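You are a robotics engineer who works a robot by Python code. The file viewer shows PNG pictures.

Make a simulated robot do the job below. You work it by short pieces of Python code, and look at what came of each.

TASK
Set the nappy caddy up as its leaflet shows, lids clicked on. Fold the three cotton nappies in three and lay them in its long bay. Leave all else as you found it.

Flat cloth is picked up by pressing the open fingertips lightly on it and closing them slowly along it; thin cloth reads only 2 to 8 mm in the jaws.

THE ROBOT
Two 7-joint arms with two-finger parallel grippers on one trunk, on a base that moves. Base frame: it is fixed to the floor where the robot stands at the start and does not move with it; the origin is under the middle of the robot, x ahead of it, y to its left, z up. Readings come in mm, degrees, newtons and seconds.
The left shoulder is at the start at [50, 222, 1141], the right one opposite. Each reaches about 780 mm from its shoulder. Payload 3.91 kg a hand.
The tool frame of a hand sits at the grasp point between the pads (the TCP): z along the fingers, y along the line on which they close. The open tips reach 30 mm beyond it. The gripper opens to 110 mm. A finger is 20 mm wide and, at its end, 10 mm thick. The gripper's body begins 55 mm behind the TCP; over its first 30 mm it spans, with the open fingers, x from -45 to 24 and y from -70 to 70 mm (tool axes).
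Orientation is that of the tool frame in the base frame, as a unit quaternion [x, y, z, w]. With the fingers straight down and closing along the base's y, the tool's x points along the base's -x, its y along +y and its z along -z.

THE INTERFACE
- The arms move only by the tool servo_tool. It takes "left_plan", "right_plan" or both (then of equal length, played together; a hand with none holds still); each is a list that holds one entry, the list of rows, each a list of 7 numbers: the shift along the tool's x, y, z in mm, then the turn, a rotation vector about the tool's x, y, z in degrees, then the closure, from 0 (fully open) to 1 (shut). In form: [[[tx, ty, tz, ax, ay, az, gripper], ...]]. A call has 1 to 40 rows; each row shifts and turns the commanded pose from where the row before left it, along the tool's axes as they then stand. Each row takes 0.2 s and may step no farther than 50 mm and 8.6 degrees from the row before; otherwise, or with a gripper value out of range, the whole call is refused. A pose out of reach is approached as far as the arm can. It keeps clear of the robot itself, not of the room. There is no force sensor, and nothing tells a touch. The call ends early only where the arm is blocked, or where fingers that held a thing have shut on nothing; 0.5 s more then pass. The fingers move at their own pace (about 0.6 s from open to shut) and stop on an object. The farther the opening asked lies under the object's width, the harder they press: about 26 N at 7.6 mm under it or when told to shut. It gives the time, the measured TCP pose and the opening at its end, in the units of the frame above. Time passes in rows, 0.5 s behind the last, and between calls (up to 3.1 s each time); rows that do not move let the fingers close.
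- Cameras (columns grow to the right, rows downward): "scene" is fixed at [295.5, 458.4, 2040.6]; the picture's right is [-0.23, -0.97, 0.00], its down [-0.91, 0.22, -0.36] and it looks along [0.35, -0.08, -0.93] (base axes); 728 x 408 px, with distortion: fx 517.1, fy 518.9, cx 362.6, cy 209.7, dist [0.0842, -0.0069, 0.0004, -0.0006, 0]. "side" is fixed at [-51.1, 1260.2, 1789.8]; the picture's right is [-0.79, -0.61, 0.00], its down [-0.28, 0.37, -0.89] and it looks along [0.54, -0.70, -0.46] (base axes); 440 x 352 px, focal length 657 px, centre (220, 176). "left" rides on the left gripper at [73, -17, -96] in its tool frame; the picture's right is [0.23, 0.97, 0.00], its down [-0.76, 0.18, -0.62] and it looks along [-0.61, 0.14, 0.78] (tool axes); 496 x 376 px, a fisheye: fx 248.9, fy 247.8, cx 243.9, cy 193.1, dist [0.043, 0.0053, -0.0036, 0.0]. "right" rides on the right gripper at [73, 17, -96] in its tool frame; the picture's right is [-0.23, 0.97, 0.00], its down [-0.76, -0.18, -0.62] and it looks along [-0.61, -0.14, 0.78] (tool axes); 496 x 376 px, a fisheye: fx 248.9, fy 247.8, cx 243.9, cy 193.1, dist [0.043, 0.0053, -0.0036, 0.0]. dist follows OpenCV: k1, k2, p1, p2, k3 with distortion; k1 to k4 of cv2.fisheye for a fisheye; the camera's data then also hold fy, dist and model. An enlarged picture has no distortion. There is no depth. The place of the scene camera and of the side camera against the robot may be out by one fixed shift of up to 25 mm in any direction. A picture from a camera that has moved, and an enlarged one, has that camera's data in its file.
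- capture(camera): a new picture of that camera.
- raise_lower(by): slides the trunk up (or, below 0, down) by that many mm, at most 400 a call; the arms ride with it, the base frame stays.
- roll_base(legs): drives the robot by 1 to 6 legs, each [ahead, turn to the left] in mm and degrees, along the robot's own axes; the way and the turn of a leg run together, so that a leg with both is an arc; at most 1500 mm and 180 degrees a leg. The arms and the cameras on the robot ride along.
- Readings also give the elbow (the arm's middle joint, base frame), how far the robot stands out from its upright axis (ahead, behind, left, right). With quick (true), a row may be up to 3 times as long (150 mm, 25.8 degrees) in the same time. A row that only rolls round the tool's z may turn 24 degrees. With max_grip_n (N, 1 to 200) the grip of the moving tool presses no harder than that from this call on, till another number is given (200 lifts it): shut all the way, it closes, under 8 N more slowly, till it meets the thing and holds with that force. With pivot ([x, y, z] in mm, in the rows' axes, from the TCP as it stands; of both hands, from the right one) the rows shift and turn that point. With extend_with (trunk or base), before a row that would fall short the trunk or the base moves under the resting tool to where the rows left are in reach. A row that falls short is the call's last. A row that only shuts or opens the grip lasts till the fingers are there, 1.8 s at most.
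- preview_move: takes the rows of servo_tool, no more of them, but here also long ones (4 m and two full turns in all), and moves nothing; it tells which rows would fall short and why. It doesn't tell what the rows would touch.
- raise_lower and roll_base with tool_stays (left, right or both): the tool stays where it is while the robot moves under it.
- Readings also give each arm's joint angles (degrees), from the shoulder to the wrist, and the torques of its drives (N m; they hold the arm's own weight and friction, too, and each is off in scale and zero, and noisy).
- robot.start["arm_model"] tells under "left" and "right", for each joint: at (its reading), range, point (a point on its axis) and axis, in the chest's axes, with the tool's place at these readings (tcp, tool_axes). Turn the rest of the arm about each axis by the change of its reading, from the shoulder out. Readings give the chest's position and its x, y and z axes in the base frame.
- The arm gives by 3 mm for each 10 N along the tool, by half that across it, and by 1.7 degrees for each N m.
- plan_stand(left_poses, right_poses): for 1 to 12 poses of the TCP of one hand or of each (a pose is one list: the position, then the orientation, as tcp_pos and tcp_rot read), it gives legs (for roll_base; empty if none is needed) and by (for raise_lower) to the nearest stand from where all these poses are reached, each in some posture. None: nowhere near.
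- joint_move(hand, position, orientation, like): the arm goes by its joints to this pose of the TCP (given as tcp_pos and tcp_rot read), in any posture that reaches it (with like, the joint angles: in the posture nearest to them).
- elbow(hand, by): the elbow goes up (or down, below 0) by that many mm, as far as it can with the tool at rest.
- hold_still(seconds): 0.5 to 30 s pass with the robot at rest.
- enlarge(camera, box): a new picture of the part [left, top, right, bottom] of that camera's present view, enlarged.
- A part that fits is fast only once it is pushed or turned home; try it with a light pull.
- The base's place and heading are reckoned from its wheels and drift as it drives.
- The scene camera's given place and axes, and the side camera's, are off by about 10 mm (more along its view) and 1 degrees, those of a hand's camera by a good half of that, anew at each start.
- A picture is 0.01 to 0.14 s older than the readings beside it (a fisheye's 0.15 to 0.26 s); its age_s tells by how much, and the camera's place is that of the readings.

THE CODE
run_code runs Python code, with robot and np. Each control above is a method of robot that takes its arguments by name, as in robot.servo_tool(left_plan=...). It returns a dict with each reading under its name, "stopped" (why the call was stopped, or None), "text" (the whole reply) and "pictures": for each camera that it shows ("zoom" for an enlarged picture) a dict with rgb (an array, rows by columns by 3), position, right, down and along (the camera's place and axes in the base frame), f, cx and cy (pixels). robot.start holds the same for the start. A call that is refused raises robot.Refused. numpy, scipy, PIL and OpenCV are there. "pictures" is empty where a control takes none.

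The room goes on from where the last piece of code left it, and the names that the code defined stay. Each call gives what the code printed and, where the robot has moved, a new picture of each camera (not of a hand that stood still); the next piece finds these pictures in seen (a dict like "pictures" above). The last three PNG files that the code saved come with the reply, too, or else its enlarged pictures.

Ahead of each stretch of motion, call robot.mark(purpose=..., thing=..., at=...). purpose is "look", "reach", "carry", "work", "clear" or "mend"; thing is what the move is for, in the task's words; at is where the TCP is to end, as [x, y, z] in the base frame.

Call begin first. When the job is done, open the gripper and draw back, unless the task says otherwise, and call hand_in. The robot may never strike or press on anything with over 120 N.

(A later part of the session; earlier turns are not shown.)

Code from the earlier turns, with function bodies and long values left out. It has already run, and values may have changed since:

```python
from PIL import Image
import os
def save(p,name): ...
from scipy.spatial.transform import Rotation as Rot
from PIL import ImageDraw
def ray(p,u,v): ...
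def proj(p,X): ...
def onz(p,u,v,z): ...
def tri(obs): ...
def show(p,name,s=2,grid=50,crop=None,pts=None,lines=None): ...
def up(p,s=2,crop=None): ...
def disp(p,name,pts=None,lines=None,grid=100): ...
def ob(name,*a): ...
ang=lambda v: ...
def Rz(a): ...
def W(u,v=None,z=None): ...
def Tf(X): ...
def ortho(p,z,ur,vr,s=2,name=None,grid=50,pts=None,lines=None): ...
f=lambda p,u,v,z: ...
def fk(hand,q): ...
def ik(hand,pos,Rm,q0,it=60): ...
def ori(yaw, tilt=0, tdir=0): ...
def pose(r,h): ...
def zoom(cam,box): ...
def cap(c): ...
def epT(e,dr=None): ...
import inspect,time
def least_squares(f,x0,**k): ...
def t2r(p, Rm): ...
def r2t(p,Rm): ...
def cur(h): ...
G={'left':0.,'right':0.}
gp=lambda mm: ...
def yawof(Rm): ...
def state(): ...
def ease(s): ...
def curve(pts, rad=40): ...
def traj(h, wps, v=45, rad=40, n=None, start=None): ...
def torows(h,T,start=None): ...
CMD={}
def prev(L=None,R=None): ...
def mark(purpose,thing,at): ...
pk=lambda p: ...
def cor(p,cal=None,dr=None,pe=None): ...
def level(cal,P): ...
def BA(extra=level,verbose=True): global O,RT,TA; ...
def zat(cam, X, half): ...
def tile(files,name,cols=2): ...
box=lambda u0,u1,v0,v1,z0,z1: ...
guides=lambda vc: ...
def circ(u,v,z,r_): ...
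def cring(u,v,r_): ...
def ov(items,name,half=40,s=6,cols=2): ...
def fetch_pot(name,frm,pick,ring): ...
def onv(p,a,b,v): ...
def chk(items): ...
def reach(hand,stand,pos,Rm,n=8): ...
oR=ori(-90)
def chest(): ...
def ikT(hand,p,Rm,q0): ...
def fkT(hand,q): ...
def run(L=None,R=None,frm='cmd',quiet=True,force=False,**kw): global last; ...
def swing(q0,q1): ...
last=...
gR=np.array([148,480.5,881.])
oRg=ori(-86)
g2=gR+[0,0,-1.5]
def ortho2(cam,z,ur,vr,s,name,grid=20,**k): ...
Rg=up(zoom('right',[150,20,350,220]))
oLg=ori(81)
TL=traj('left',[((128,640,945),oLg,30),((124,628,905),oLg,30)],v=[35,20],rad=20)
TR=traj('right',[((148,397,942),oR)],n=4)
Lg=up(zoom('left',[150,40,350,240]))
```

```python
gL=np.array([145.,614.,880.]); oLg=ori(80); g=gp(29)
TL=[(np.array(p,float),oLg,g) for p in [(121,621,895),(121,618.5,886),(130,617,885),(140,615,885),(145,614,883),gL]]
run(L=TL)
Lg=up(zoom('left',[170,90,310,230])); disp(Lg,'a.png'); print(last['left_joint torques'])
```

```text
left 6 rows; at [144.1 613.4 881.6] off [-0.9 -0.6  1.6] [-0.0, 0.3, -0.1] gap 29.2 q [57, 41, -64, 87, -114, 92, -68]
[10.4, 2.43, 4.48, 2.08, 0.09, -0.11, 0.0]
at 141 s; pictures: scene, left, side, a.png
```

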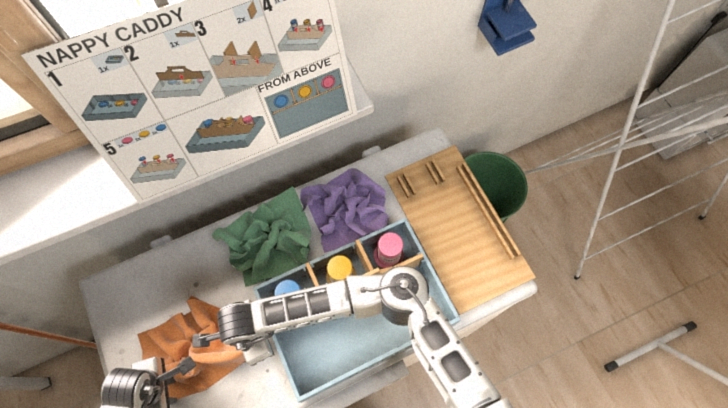

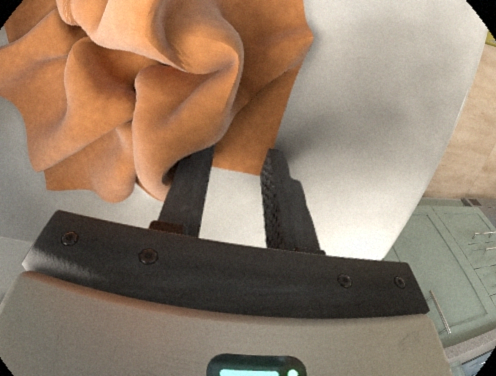

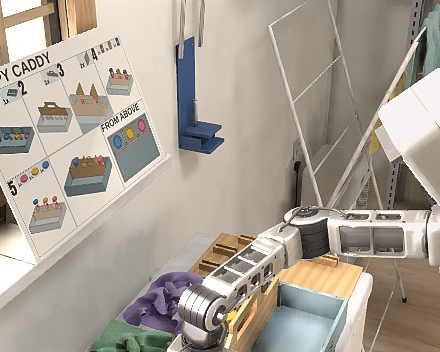

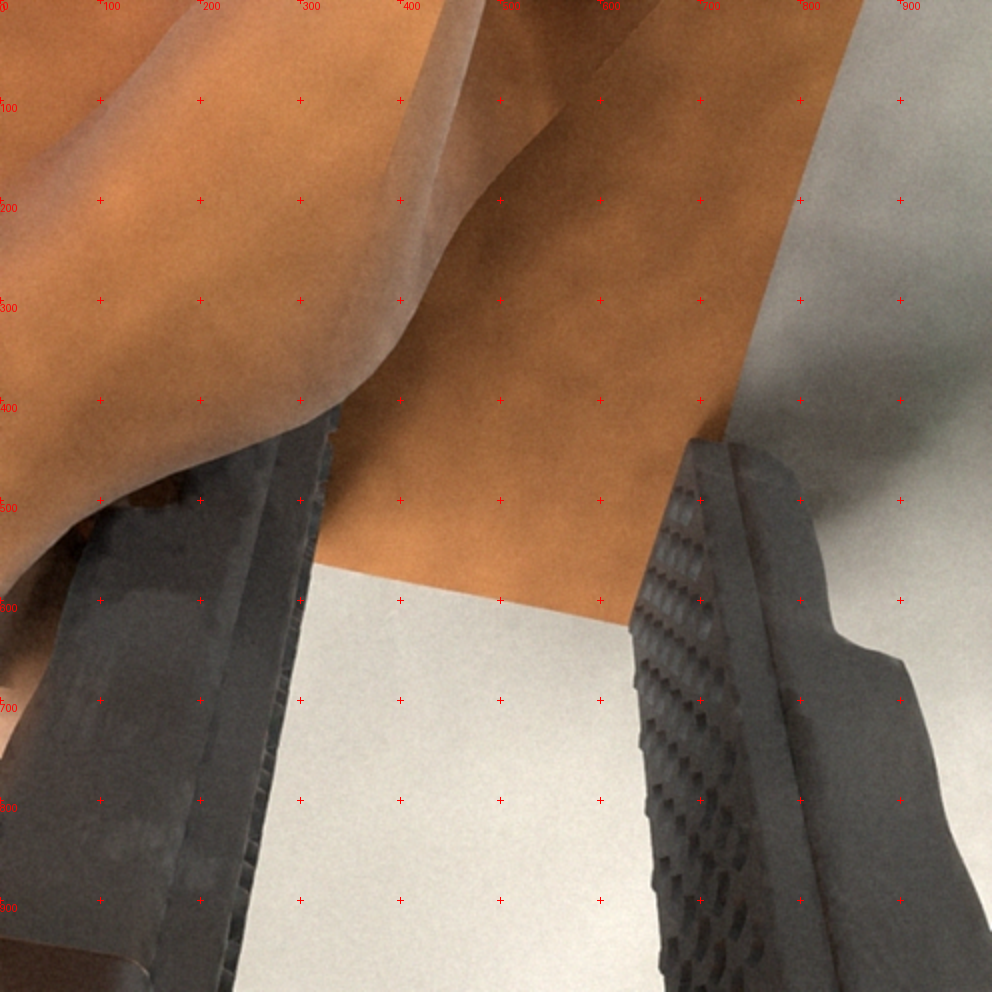

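```python
g2=gL+[0,0,-0.5]
run(L=[(g2,oLg,gp(x)) for x in (24,20,15,10,5,0)]+[(g2,oLg,1.)])
assert last['left_finger_gap']>1
mark('work','orange nappy',(125,640,1190))
oLt=ori(90,15); oRt=ori(-90,15)
TL=traj('left',[((142,622,945),ori(86)),((130,640,1060),ori(90,6)),((120,645,1190),oLt)],v=[25,35,35])
TR=traj('right',[((142,397,960),oR),((130,402,1060),ori(-90,6)),((120,405,1190),oRt)],n=len(TL))
TR=[(np.array([a[0][0],b[0][1],max(a[0][2],942)]),Rot.from_matrix(b[1]).as_matrix(),1.) for a,b in zip(TL,TR)]
run(TL,TR)
Lg=up(zoom('left',[0,0,496,130])); disp(Lg,'a.png')
Rg=up(zoom('right',[0,0,496,130])); disp(Rg,'b.png')
Sg=up(zoom('scene',[40,220,374,408])); disp(Sg,'c.png')
```

```text
left 7 rows; at [143.9 613.3 881.6] off [-1.1 -0.7  2.1] [0.2, -0.0, -0.1] gap 8.3 q [57, 41, -64, 87, -114, 92, -68]
left 12 rows; at [ 119.6  645.7 1190.2] off [-0.4  0.7  0.2] [-0.2, 0.3, -0.2] gap 2.2 q [102, 54, -71, 98, -87, 106, -53]
right 12 rows; at [ 119.9  404.9 1190.5] off [-0.1 -0.1  0.5] [-0.0, 0.3, -0.1] gap 1.8 q [113, 7, -83, 84, -83, 101, -4]
at 148 s; pictures: scene, right, left, side, a.png, b.png, c.png
```

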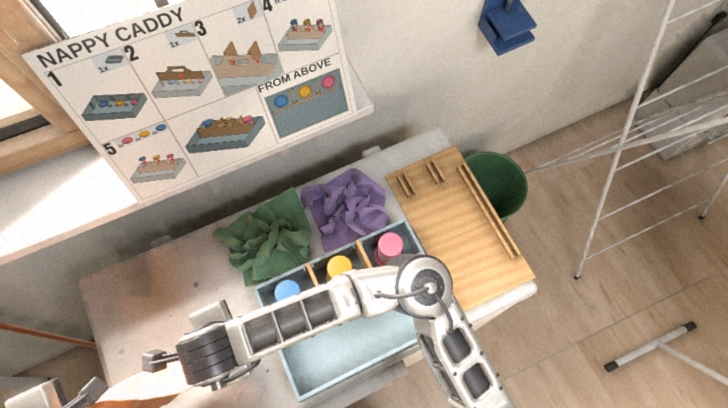

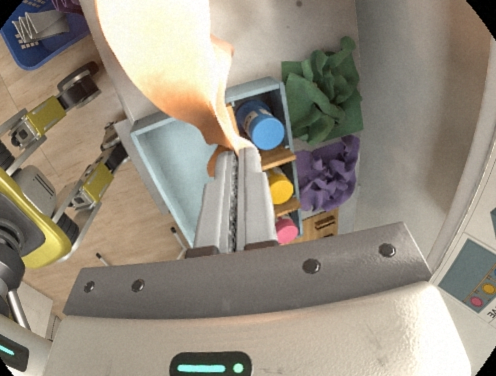

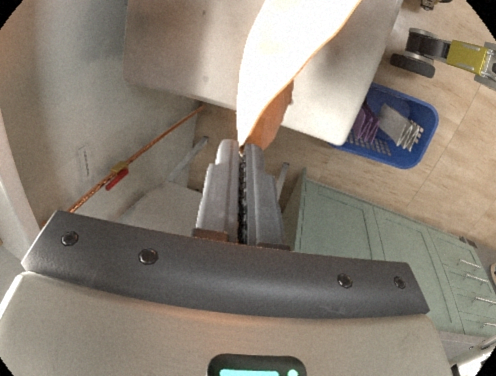

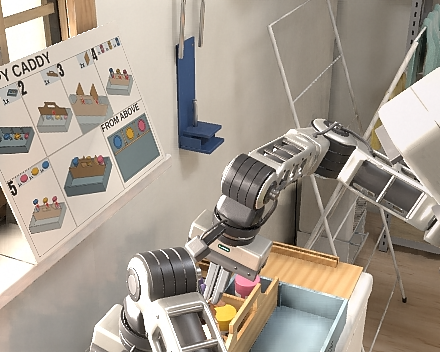

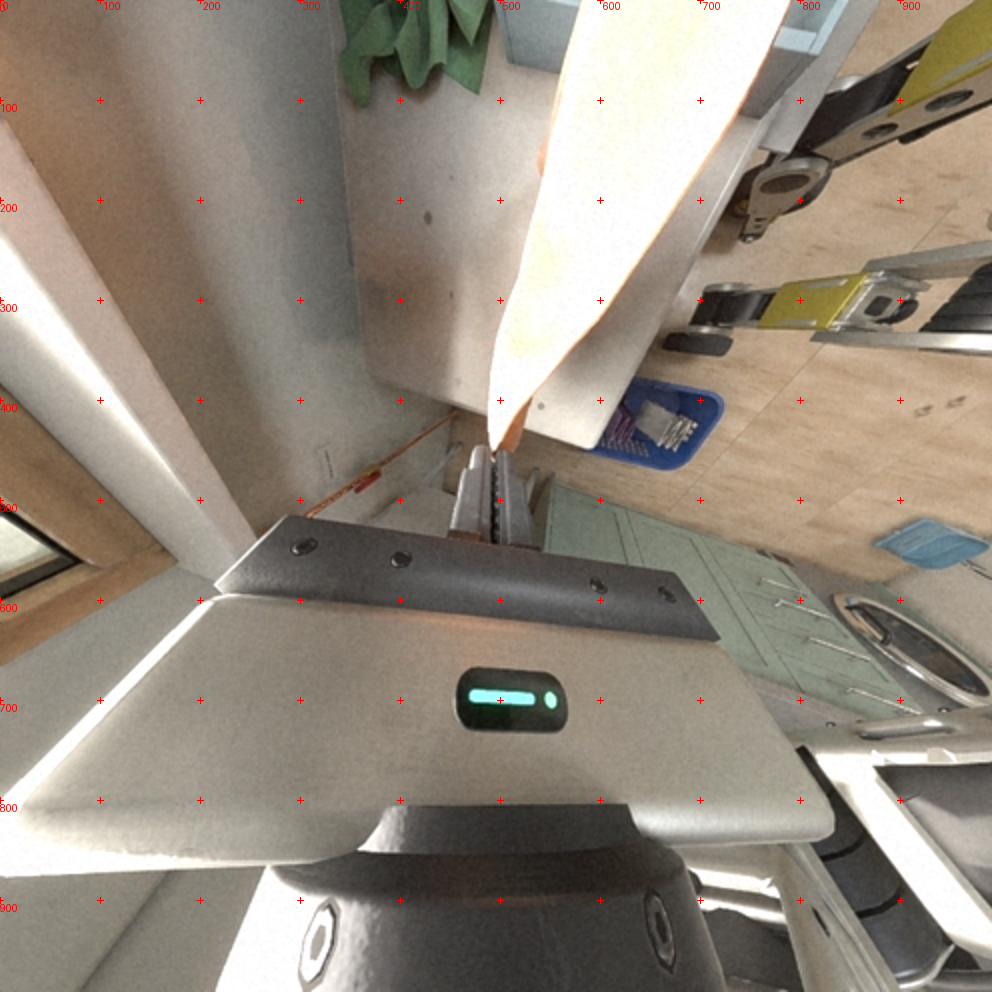

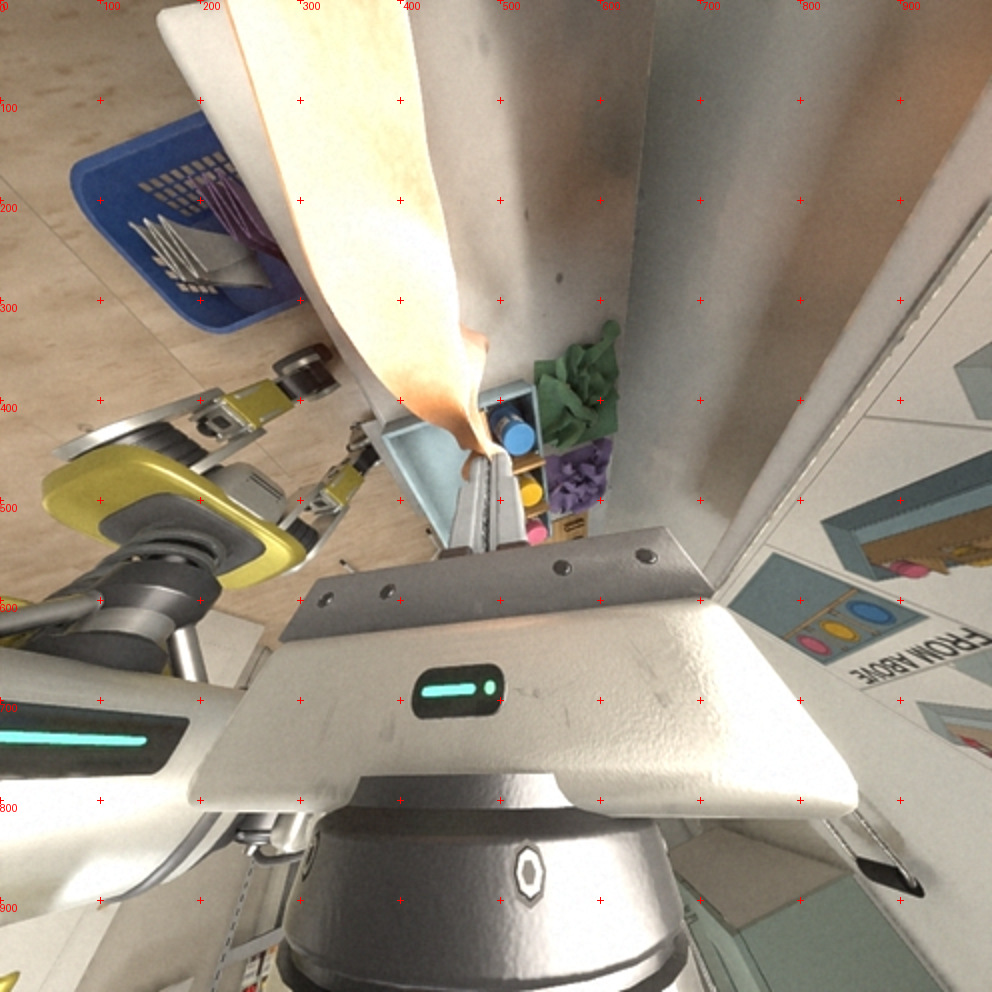

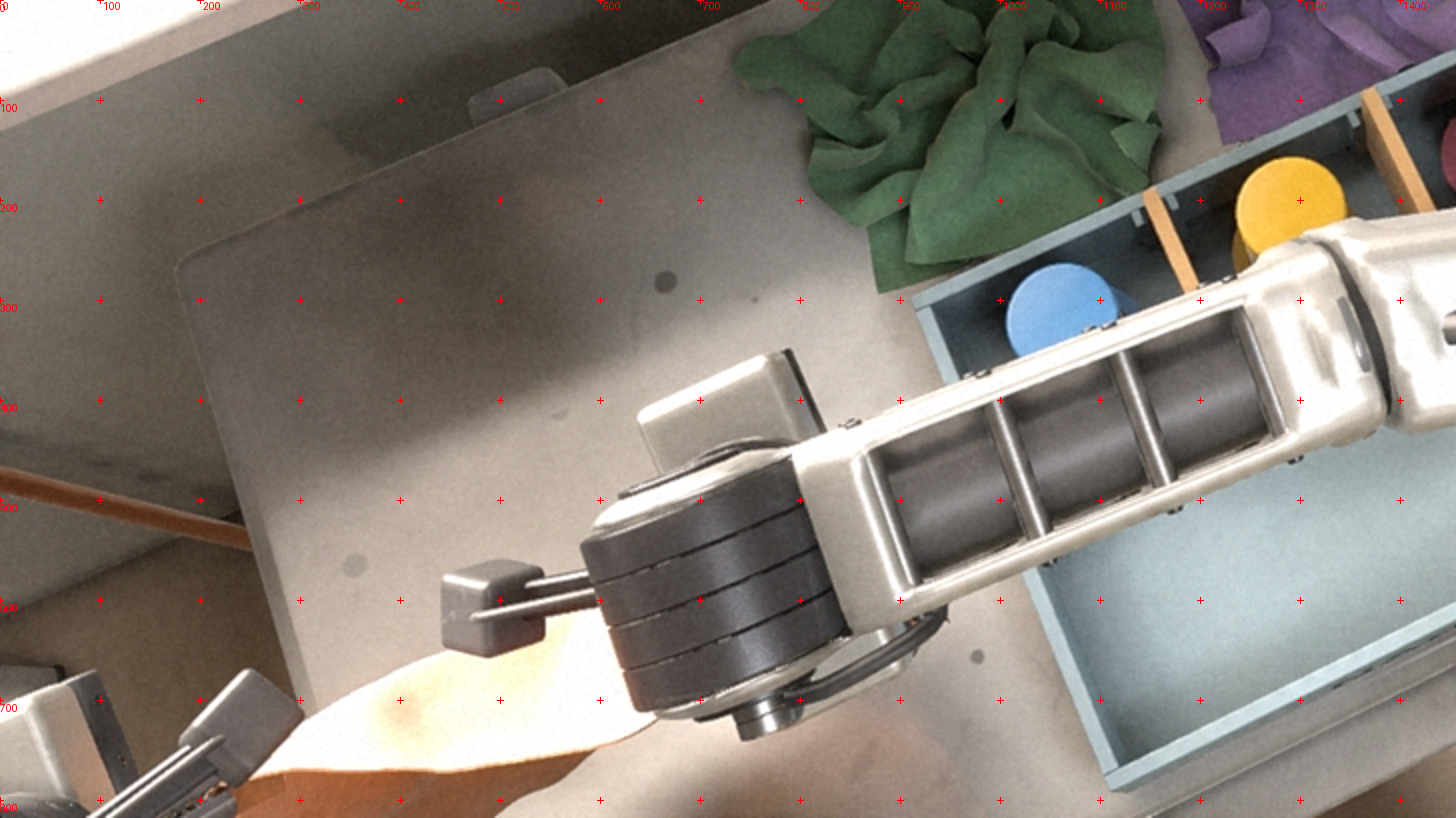

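```python
def curve3d(pa,A,pb,B):
    B=np.array(B,float); t=np.linspace(0,len(B)-1,300); Bd=np.c_[np.interp(t,range(len(B)),B[:,0]),np.interp(t,range(len(B)),B[:,1])]
    ca,cb=cor(pa),cor(pb); out=[]
    for a in A:
        c=[tri([(ca,*a),(cb,*b)]) for b in Bd]; c=[x for x in c if 840<x[0][2]<1250]
        if c: X,e=min(c,key=lambda x:x[1][0]); out.append((Tf(X),e[0]))
    return out
for X,e in curve3d(Sg,[(270,772),(350,770),(430,771),(520,763),(600,747),(650,722)],Rg,[(226,0),(262,110),(295,220),(325,310),(345,350),(390,397),(440,425),(470,455)]): print(X,e)
print()
for X,e in curve3d(Sg,[(270,772),(350,770),(430,771),(520,763)],Lg,[(790,0),(745,110),(690,190),(640,260),(600,320),(555,365),(520,405)]): print(X,e)
print()
for X,e in curve3d(Sg,[(310,712),(370,682),(440,655),(570,615)],Rg,[(407,0),(418,100),(440,200),(458,300),(470,380),(490,440)]): print(X,e)
Rg2=up(zoom('right',[150,0,300,170])); disp(Rg2,'a.png')
Lg2=up(zoom('left',[200,0,370,170])); disp(Lg2,'b.png')
```

```text
[ 105.8  586.3 1165.1] 32.0
[ 101.7  580.9 1148.1] 18.9
[  96.4  571.1 1139.5] 5.3
[  88.2  546.2 1136. ] 0.1
[  80.5  516.8 1137.5] 0.1
[  78.9  493.9 1149. ] 0.1

[ 112.7  599.4 1205.4] 3.9
[ 123.6  623.9 1085.9] 0.0
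[ 110.   596.  1084.3] 0.0
[  90.1  549.4 1125.5] 0.0

[198.3 693.3 856. ] 29.5
[181.8 654.3 960.3] 0.6
[ 160.4  593.8 1043.3] 0.0
[165.6 556.  986. ] 0.1
at 151 s; pictures: a.png, b.png
```

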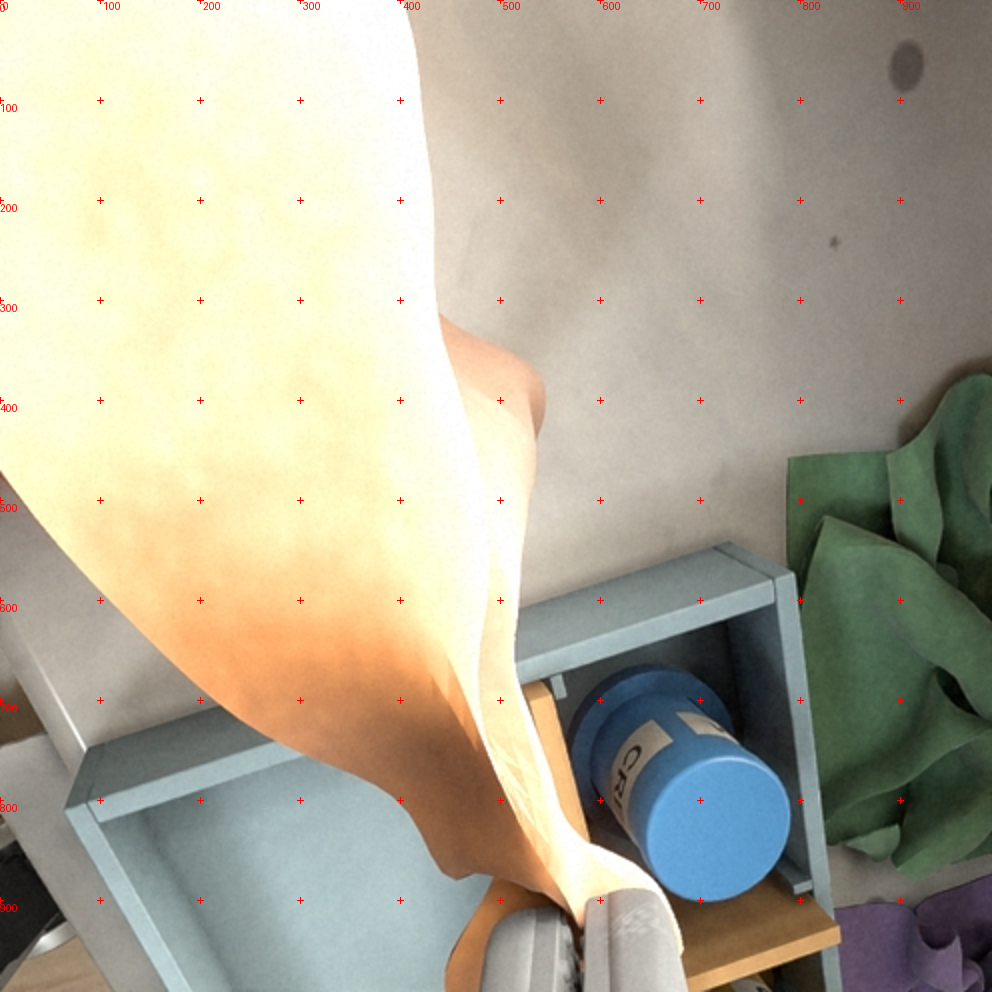

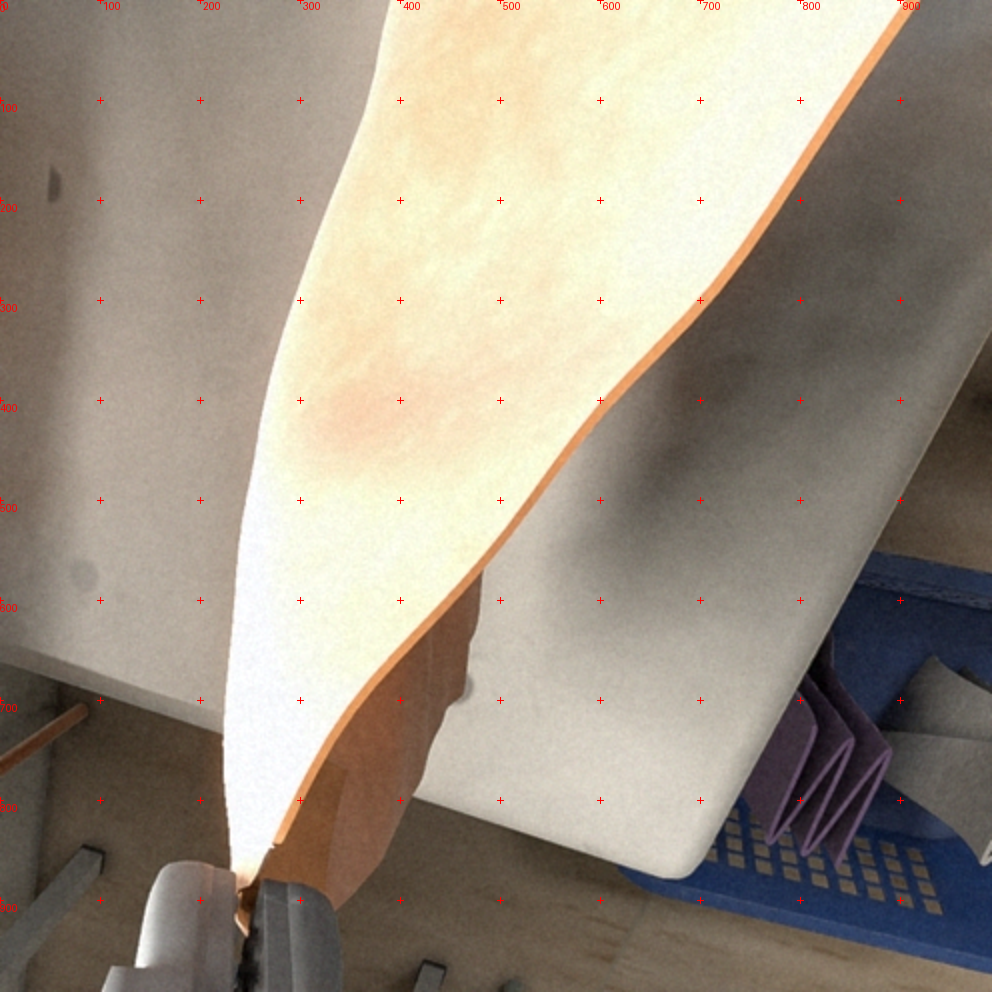

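```python
a=up(zoom('left',[215,115,285,185])); b=up(zoom('right',[195,115,275,195]))
Image.fromarray(np.hstack([a['rgb'][::1,::1],b['rgb']])).resize((1500,750)).save('a.png')
Dg=up(zoom('side',[100,200,290,352]),2.5); disp(Dg,'b.png')
```

```text
at 151 s; pictures: a.png, b.png
```

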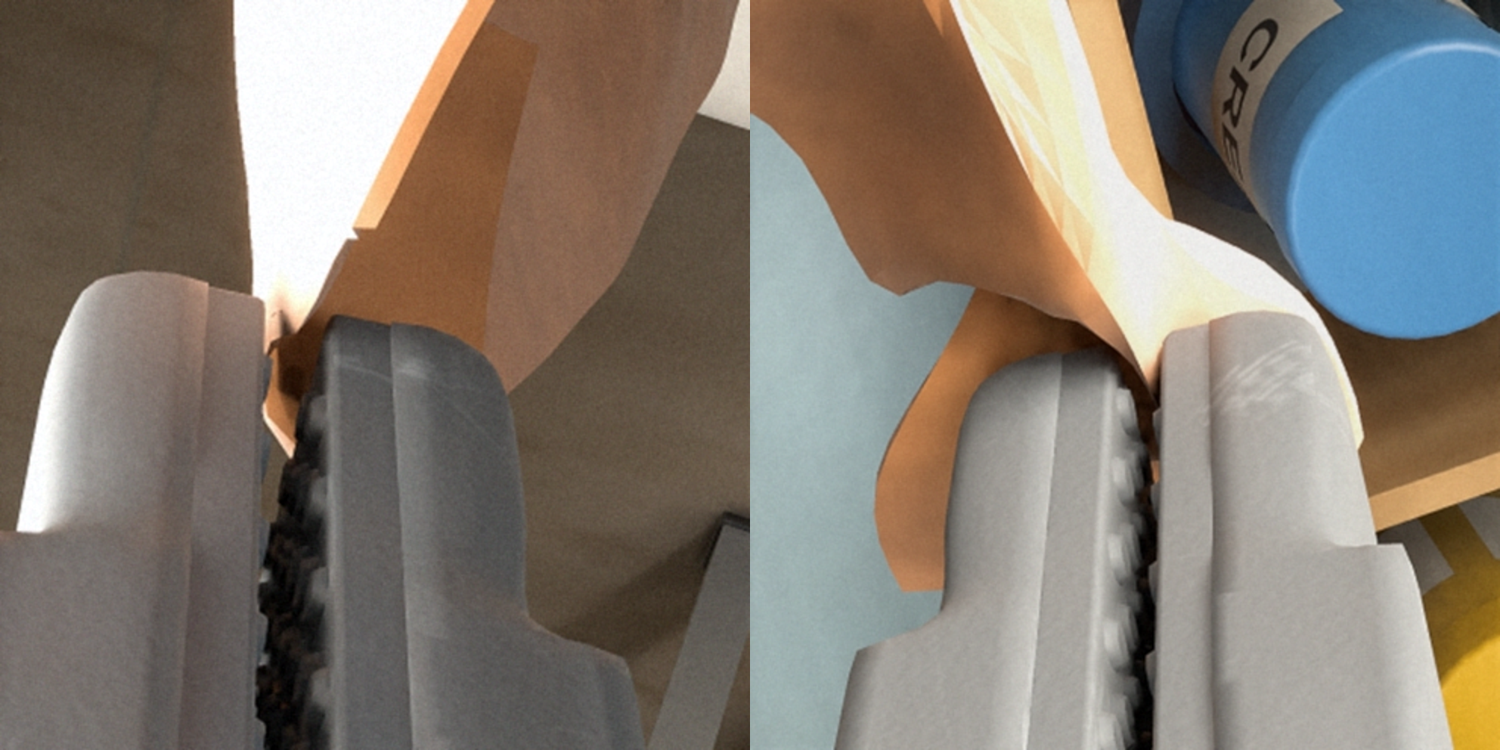

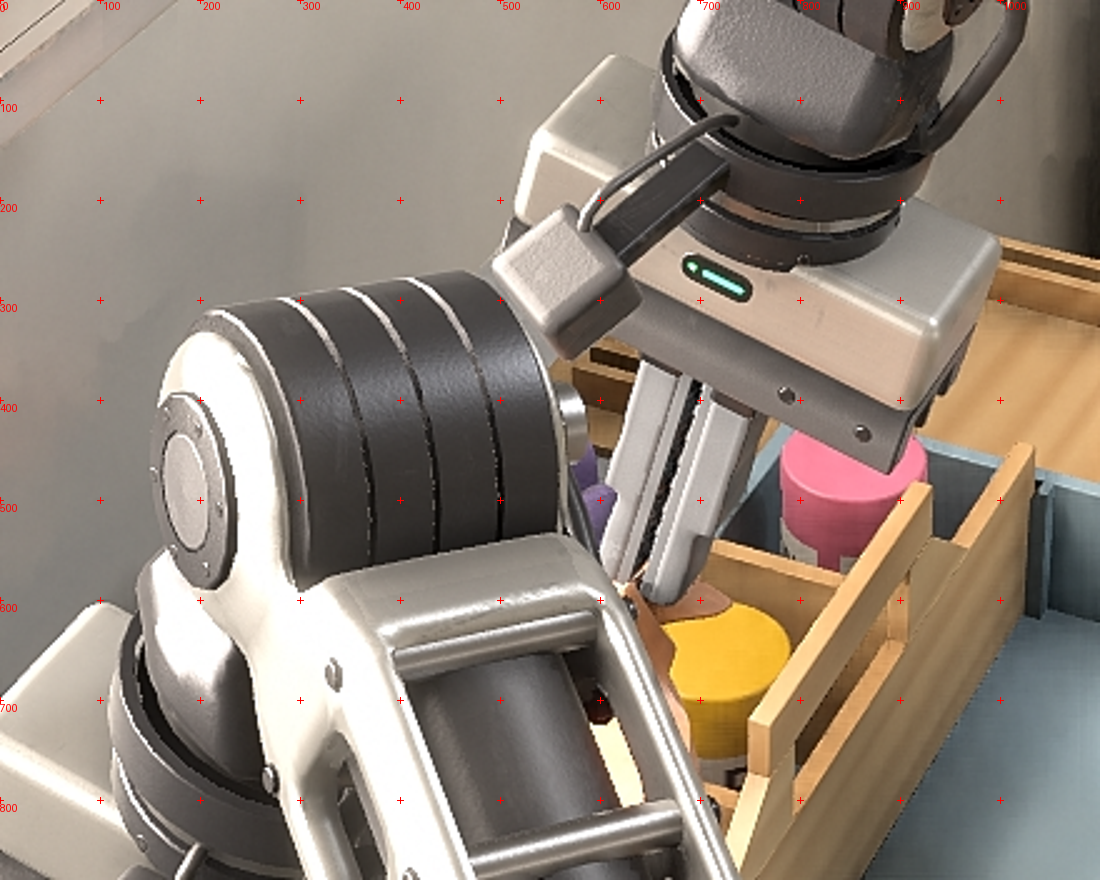

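```python
def tip2tcp(p,Rm): return np.array(p,float)-34.5*Rm[:,2]
def both(wps,v=30,rad=30,n=None):
    # wps: (u, v centre, tip z, span, tilt); the finger tips of both hands follow one path
    out={}
    pl,Rl=r2t(*CMD['left']); pr,Rr=r2t(*CMD['right']); tl=pl+34.5*Rl[:,2]; tr=pr+34.5*Rr[:,2]; c0=(tl+tr)/2
    tilt0=np.degrees(np.arcsin(Rl[0,2])); sp0=tl[1]-tr[1]
    P=[c0]+[np.array(w[:3],float) for w in wps]; out_,s,kn=curve(P,rad); vs=v if np.ndim(v) else [v]*len(wps)
    tl_=[tilt0]+[w[4] for w in wps]; sp=[sp0]+[w[3] for w in wps]
    cost=np.array([max((kn[i+1]-kn[i])/vs[i],abs(tl_[i+1]-tl_[i])/6,abs(sp[i+1]-sp[i])/20,1e-3) for i in range(len(wps))]); ck=np.r_[0,np.cumsum(cost)]; tot=ck[-1]
    N=int(np.ceil(tot+2)) if n is None else n; ta=min(2,N/2); t=np.arange(1,N+1.); vm=tot/(N-ta)
    c=np.clip(np.where(t<ta,.5*vm*t*t/ta,np.where(t>N-ta,tot-.5*vm*(N-t)**2/ta,vm*(t-ta/2))),0,tot)
    TL=[];TR=[]; dl=tl-c0; dl[1]=0
    yl=np.degrees(Rot.from_matrix(Rl@ori(90,tilt0).T).as_rotvec()); yr=np.degrees(Rot.from_matrix(Rr@ori(-90,tilt0).T).as_rotvec())
    for x in c:
        ss=np.interp(x,ck,kn); p=np.array([np.interp(ss,s,out_[:,k]) for k in range(3)]); ti=np.interp(x,ck,tl_); w=np.interp(x,ck,sp); k=max(0,1-x/ck[1])
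        a=Rot.from_rotvec(np.radians(yl*k)).as_matrix()@ori(90,ti); b=Rot.from_rotvec(np.radians(yr*k)).as_matrix()@ori(-90,ti)
        TL.append((tip2tcp(p+[0,w/2,0]+dl*k,a),a,G['left'])); TR.append((tip2tcp(p-[0,w/2,0]-dl*k,b),b,G['right']))
    return TL,TR
mark('carry','orange nappy',(100,187,1235))
TL,TR=both([(115,515,1205,252,15),(105,187,1205,258,15)],v=[20,30],rad=30)
run(TL,TR)
Dg=up(zoom('side',[100,170,330,352]),2.5); disp(Dg,'a.png')
Sg=up(zoom('scene',[220,220,520,408])); disp(Sg,'b.png')
Rg=up(zoom('right',[0,0,496,130])); Lg=up(zoom('left',[0,0,496,130])); Image.fromarray(np.hstack([Lg['rgb'][:600,200:900],Rg['rgb'][:600,100:800]])).save('c.png')
```

```text
left 16 rows; at [  94.9  315.6 1238.4] off [-1.2 -0.4  0.1] [-0.0, 0.3, -0.2] gap 2.2 q [121, 5, -82, 83, -74, 99, -16]
right 16 rows; at [  96.6   57.2 1238.3] off [ 0.6 -0.8 -0. ] [-0.1, 0.1, -0.1] gap 1.8 q [127, 68, -85, 112, -74, 112, -36]
at 158 s; pictures: scene, right, left, side, a.png, b.png, c.png
```

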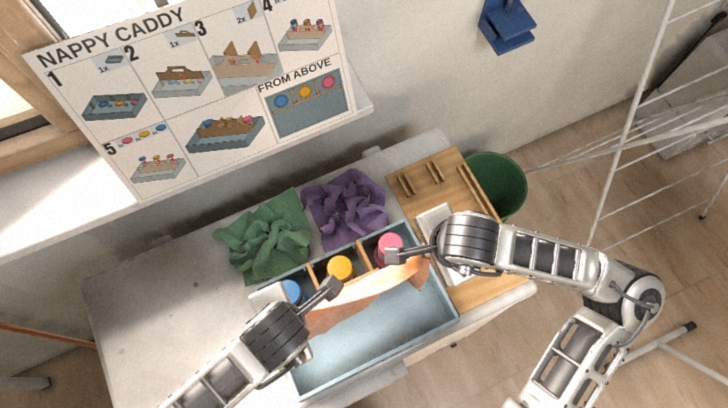

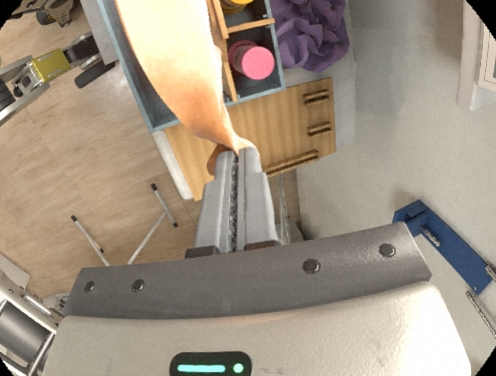

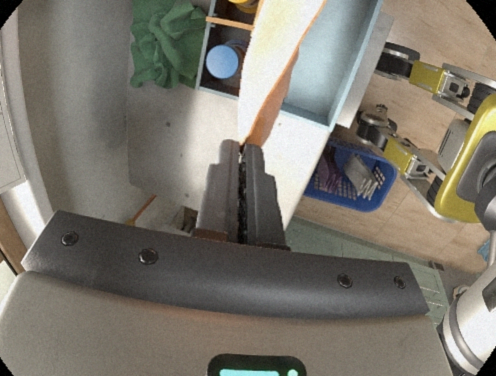

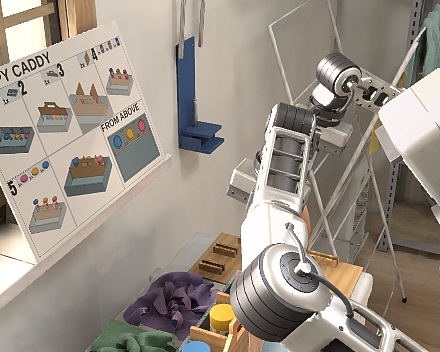

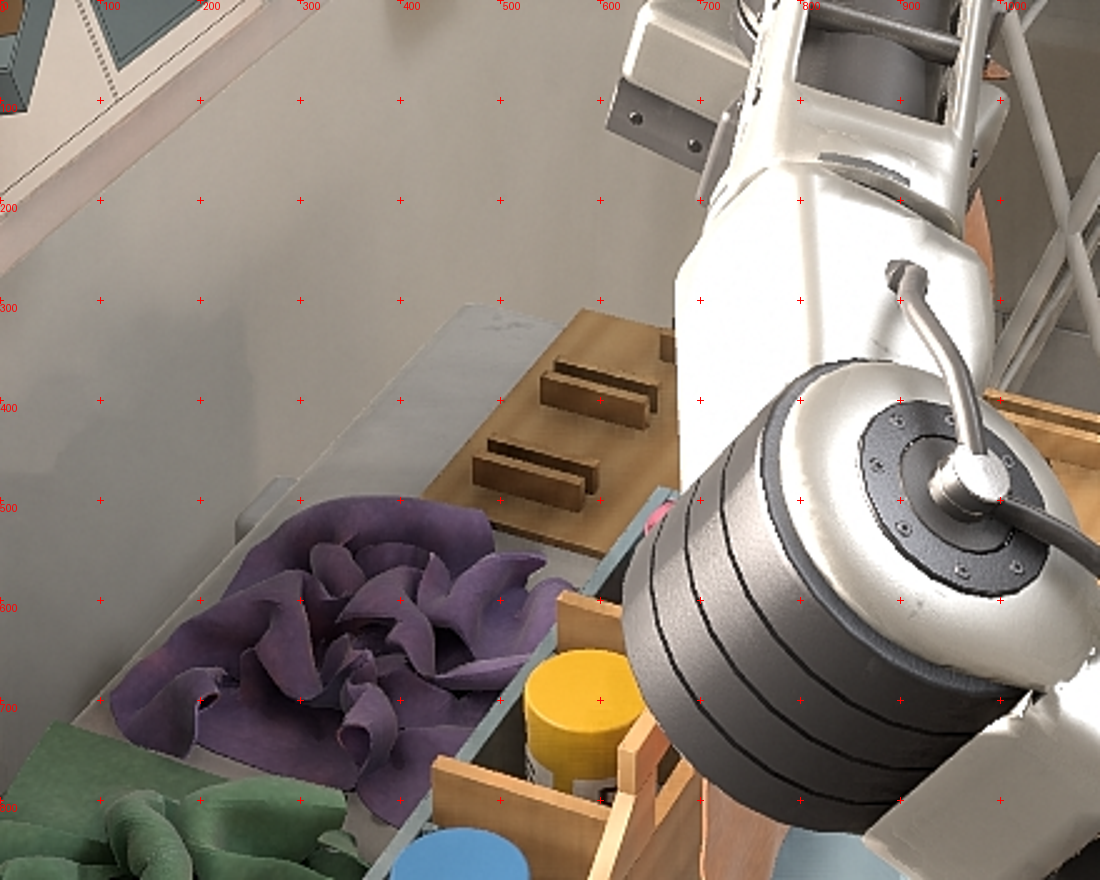

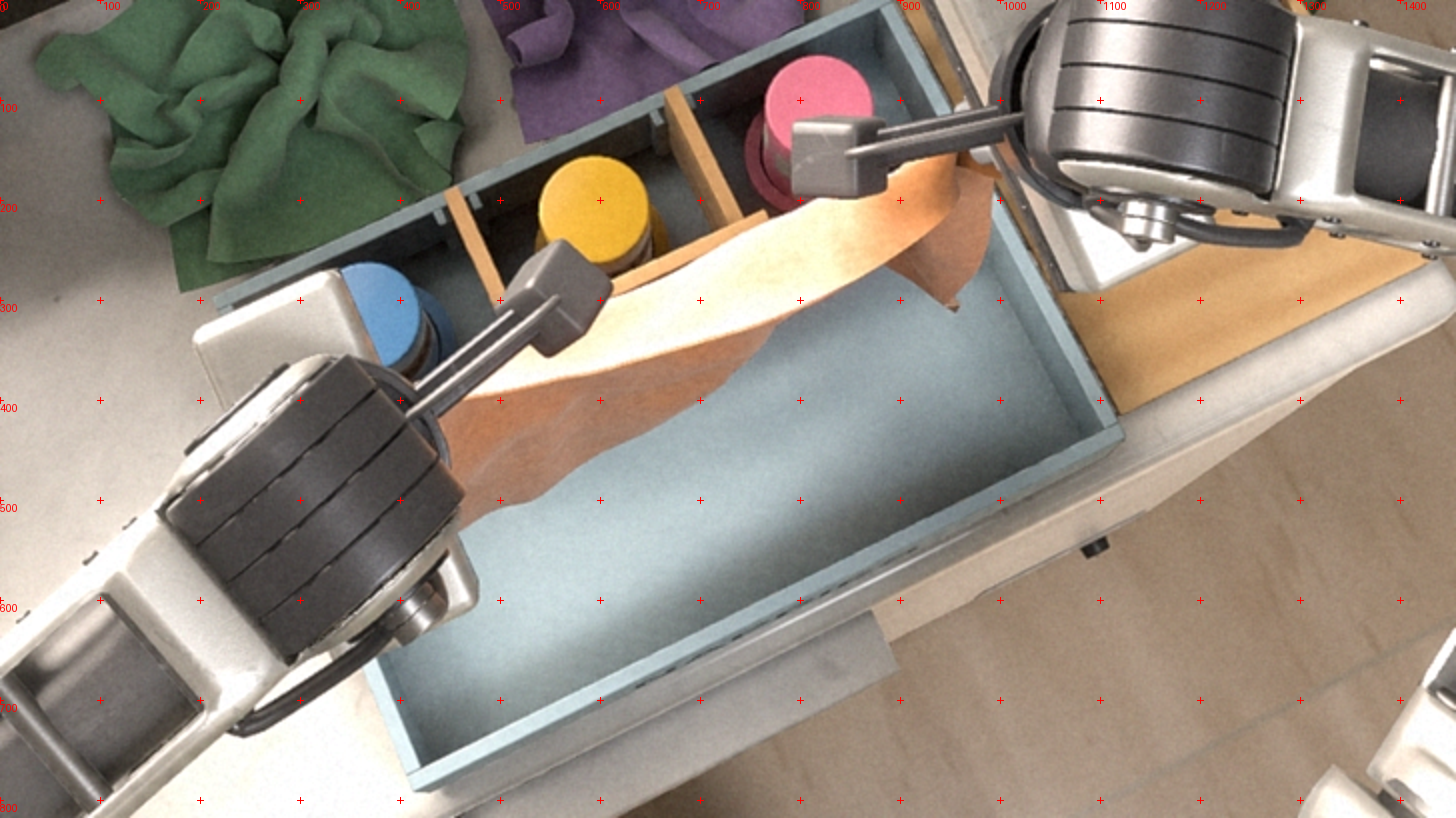

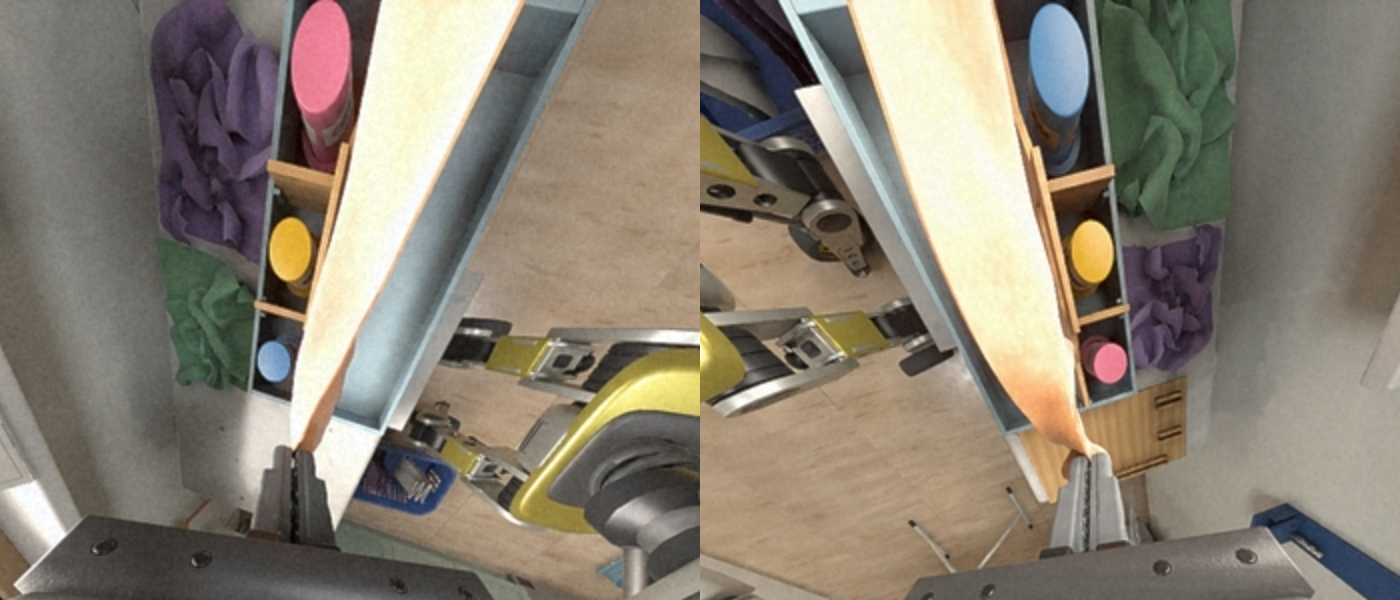

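```python
for z in (900,930,960,1000): print(z,[f(Sg,*a,z).round().tolist() for a in [(955,310),(775,325),(700,400),(600,455),(470,527)]])
print(Tf(cor(Sg)['position']))
print('top edge R');
for X,e in curve3d(Sg,[(480,394),(560,380),(650,356),(740,328),(820,295),(880,263),(930,230)],Rg,[(247,0),(280,110),(313,220),(345,310),(385,370),(440,425),(470,455)]): print(X,e)
print('top edge L');
for X,e in curve3d(Sg,[(480,394),(560,380),(650,356),(740,328),(820,295)],Lg,[(724,0),(680,100),(630,200),(590,290),(555,350),(520,400),(500,440)]): print(X,e)
print([f(Sg,*a,1203).round().tolist() for a in [(993,178),(958,168)]])
Dg=up(zoom('side',[225,310,285,352]),2); disp(Dg,'a.png')
Sg2=up(zoom('scene',[370,235,460,305])); disp(Sg2,'b.png')
```

```text
900 [[92.0, 43.0, 900.0], [124.0, 128.0, 900.0], [107.0, 178.0, 900.0], [104.0, 234.0, 900.0], [99.0, 305.0, 900.0]]
930 [[88.0, 49.0, 930.0], [119.0, 131.0, 930.0], [102.0, 180.0, 930.0], [99.0, 234.0, 930.0], [95.0, 304.0, 930.0]]
960 [[83.0, 54.0, 960.0], [114.0, 135.0, 960.0], [97.0, 182.0, 960.0], [94.0, 235.0, 960.0], [90.0, 302.0, 960.0]]
1000 [[78.0, 62.0, 1000.0], [107.0, 139.0, 1000.0], [91.0, 184.0, 1000.0], [88.0, 235.0, 1000.0], [84.0, 300.0, 1000.0]]
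[ -74.4  252.  2033.3]
top edge R
[  89.2  259.7 1135.5] 21.4
[  83.8  235.2 1167.8] 10.8
[  79.1  207.3 1208.1] 0.6
[  72.9  174.7 1218.6] 0.0
[  69.7  144.5 1227.1] 0.0
[  73.7  117.4 1211.2] 0.0
[  81.    90.8 1188.5] 0.0
top edge L
[  92.5  268.6 1213.4] 0.1
[  83.4  240.7 1220.3] 0.1
[  78.7  207.9 1213.1] 0.0
[  74.5  173.9 1207.5] 0.5
[  76.2  138.7 1153.1] 7.7
[[86.0, 63.0, 1203.0], [95.0, 73.0, 1203.0]]
at 158 s; pictures: a.png, b.png
```

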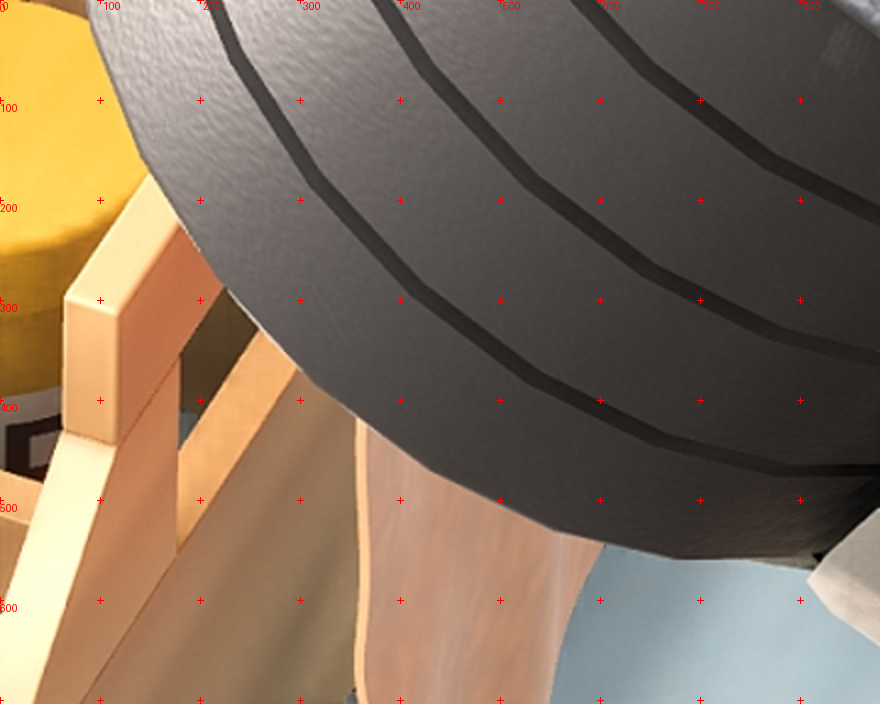

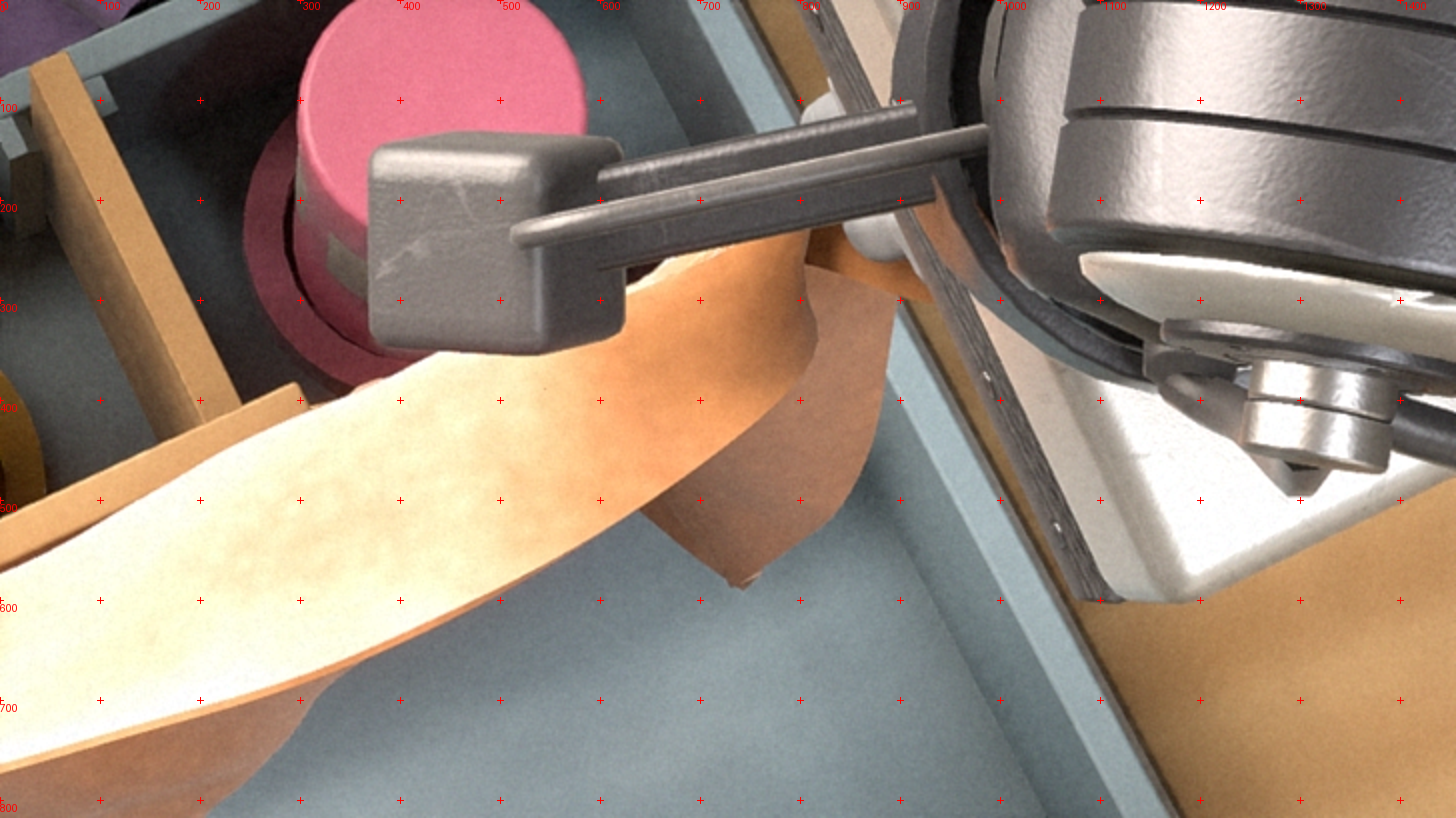

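```python
import shutil,importlib.util
print(shutil.which('gcc'),shutil.which('cc'),importlib.util.find_spec('numba'),importlib.util.find_spec('matplotlib'),os.cpu_count())
def simstrip(paths,L=280.,ell=15.,mu=.6,N=36,speed=110.,th=2.5,snap=None):
    # batch of 2D strips hung at one end; paths: list of polylines (u,z) of the held point, floor z=0
    B=len(paths); h=L/(N-1); g=9810.; dt=2.0e-4; kb=g*ell**3/h**4; ks=4e6; kc=2.5e6
    S=[np.r_[0,np.cumsum(np.linalg.norm(np.diff(np.array(p,float),axis=0),axis=1))] for p in paths]; Tt=max(s[-1] for s in S)/speed+.6
    n=int(Tt/dt); t=np.arange(n)*dt
    H=np.stack([np.c_[np.interp(t*speed,s,np.array(p)[:,0]),np.interp(t*speed,s,np.array(p)[:,1])] for p,s in zip(paths,S)],1)
    x=H[0][:,None,:]+np.c_[np.zeros(N),-h*np.arange(N)][None]; v=np.zeros_like(x); out=[]
    I,J=np.meshgrid(np.arange(N),np.arange(N-1),indexing='ij'); far=(J>I+2)
    for k in range(n):
        d=x[:,1:]-x[:,:-1]; l=np.sqrt((d*d).sum(2,keepdims=True)); e=d/l; F=np.zeros_like(x); F[...,1]=-g
        fs_=(ks*(l-h)+300*((v[:,1:]-v[:,:-1])*e).sum(2,keepdims=True))*e; F[:,:-1]+=fs_; F[:,1:]-=fs_
        c=kb*(x[:,2:]-2*x[:,1:-1]+x[:,:-2]); F[:,2:]-=c; F[:,1:-1]+=2*c; F[:,:-2]-=c
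        if k%25==0:
            r_=x[:,:,None]-x[:,None,:-1]; s_=np.clip((r_*e[:,None]).sum(3)/h,0,1); D=((r_-s_[...,None]*d[:,None])**2).sum(3); D[:,~far]=1e9
            jj=D.argmin(2); bi,ii=np.nonzero(D.min(2)<(th+2.5)**2); jj=jj[bi,ii]
        Nn=np.maximum(0,-x[...,1])*kc; F[...,1]+=Nn-(Nn>0)*800*v[...,1]; F[...,0]-=np.clip(v[...,0]*3000,-mu*Nn,mu*Nn)
        if len(bi):
            r_=x[bi,ii]-x[bi,jj]; ee=e[bi,jj]; s_=np.clip((r_*ee).sum(1)/h,0,1)[:,None]; w=r_-s_*d[bi,jj]; dd=np.sqrt((w*w).sum(1,keepdims=True))+1e-9; nn=w/dd
            Nf=np.maximum(0,th-dd)*kc*.3; vr=v[bi,ii]-(1-s_)*v[bi,jj]-s_*v[bi,jj+1]
            ff=(Nf-(Nf>0)*300*(vr*nn).sum(1,keepdims=True))*nn-np.clip((vr*ee).sum(1,keepdims=True)*1500,-mu*Nf,mu*Nf)*ee
            F[bi,ii]+=ff; np.subtract.at(F,(bi,jj),(1-s_)*ff); np.subtract.at(F,(bi,jj+1),s_*ff)
        v+=dt*(F-12*v); x+=dt*v; x[:,0]=H[k]; v[:,0]=0
        if k%1250==0: out.append(x.copy())
    out.append(x.copy()); return np.array(out)
def drawsim(o,name,cols=4):
    B=o.shape[1]; im=Image.new('RGB',(360*cols,420*int(np.ceil(B/cols))),'white'); d=ImageDraw.Draw(im)
    for b in range(B):
        ox,oy=360*(b%cols)+40,420*(b//cols)+400
        for u in (7,154): d.line([ox+u*1.6,oy,ox+u*1.6,oy-96],fill='gray')
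        for fr in o[:-1]: d.line([(ox+p[0]*1.6,oy-p[1]*1.3) for p in fr[b]],fill=(170,170,255))
        d.line([(ox+p[0]*1.6,oy-p[1]*1.3) for p in o[-1][b]],fill='red',width=2)
        x=o[-1][b]; du=np.diff(x[:,0]); tp=[round(x[i+1,0]) for i in range(len(du)-1) if du[i]*du[i+1]<0]
        d.text((ox,oy+5),f'held {x[0,0]:.0f} turns {tp} free {x[-1,0]:.0f} h {x[1:,1].max():.0f}',fill='black')
    im.save(name)
t=time.time()
paths=[[(130,290),(130,280),(30,180),(130,80),(50,8)],
       [(130,290),(130,280),(20,190),(20,170),(140,95),(140,80),(50,8)],
       [(130,290),(130,280),(15,185),(145,85),(50,8)],
       [(130,290),(130,280),(5,190),(155,90),(50,8)]]
o=simstrip(paths); drawsim(o,'a.png'); print(time.time()-t)
```

```text
None None None None 2
2.7794175148010254
at 158 s; pictures: a.png
```

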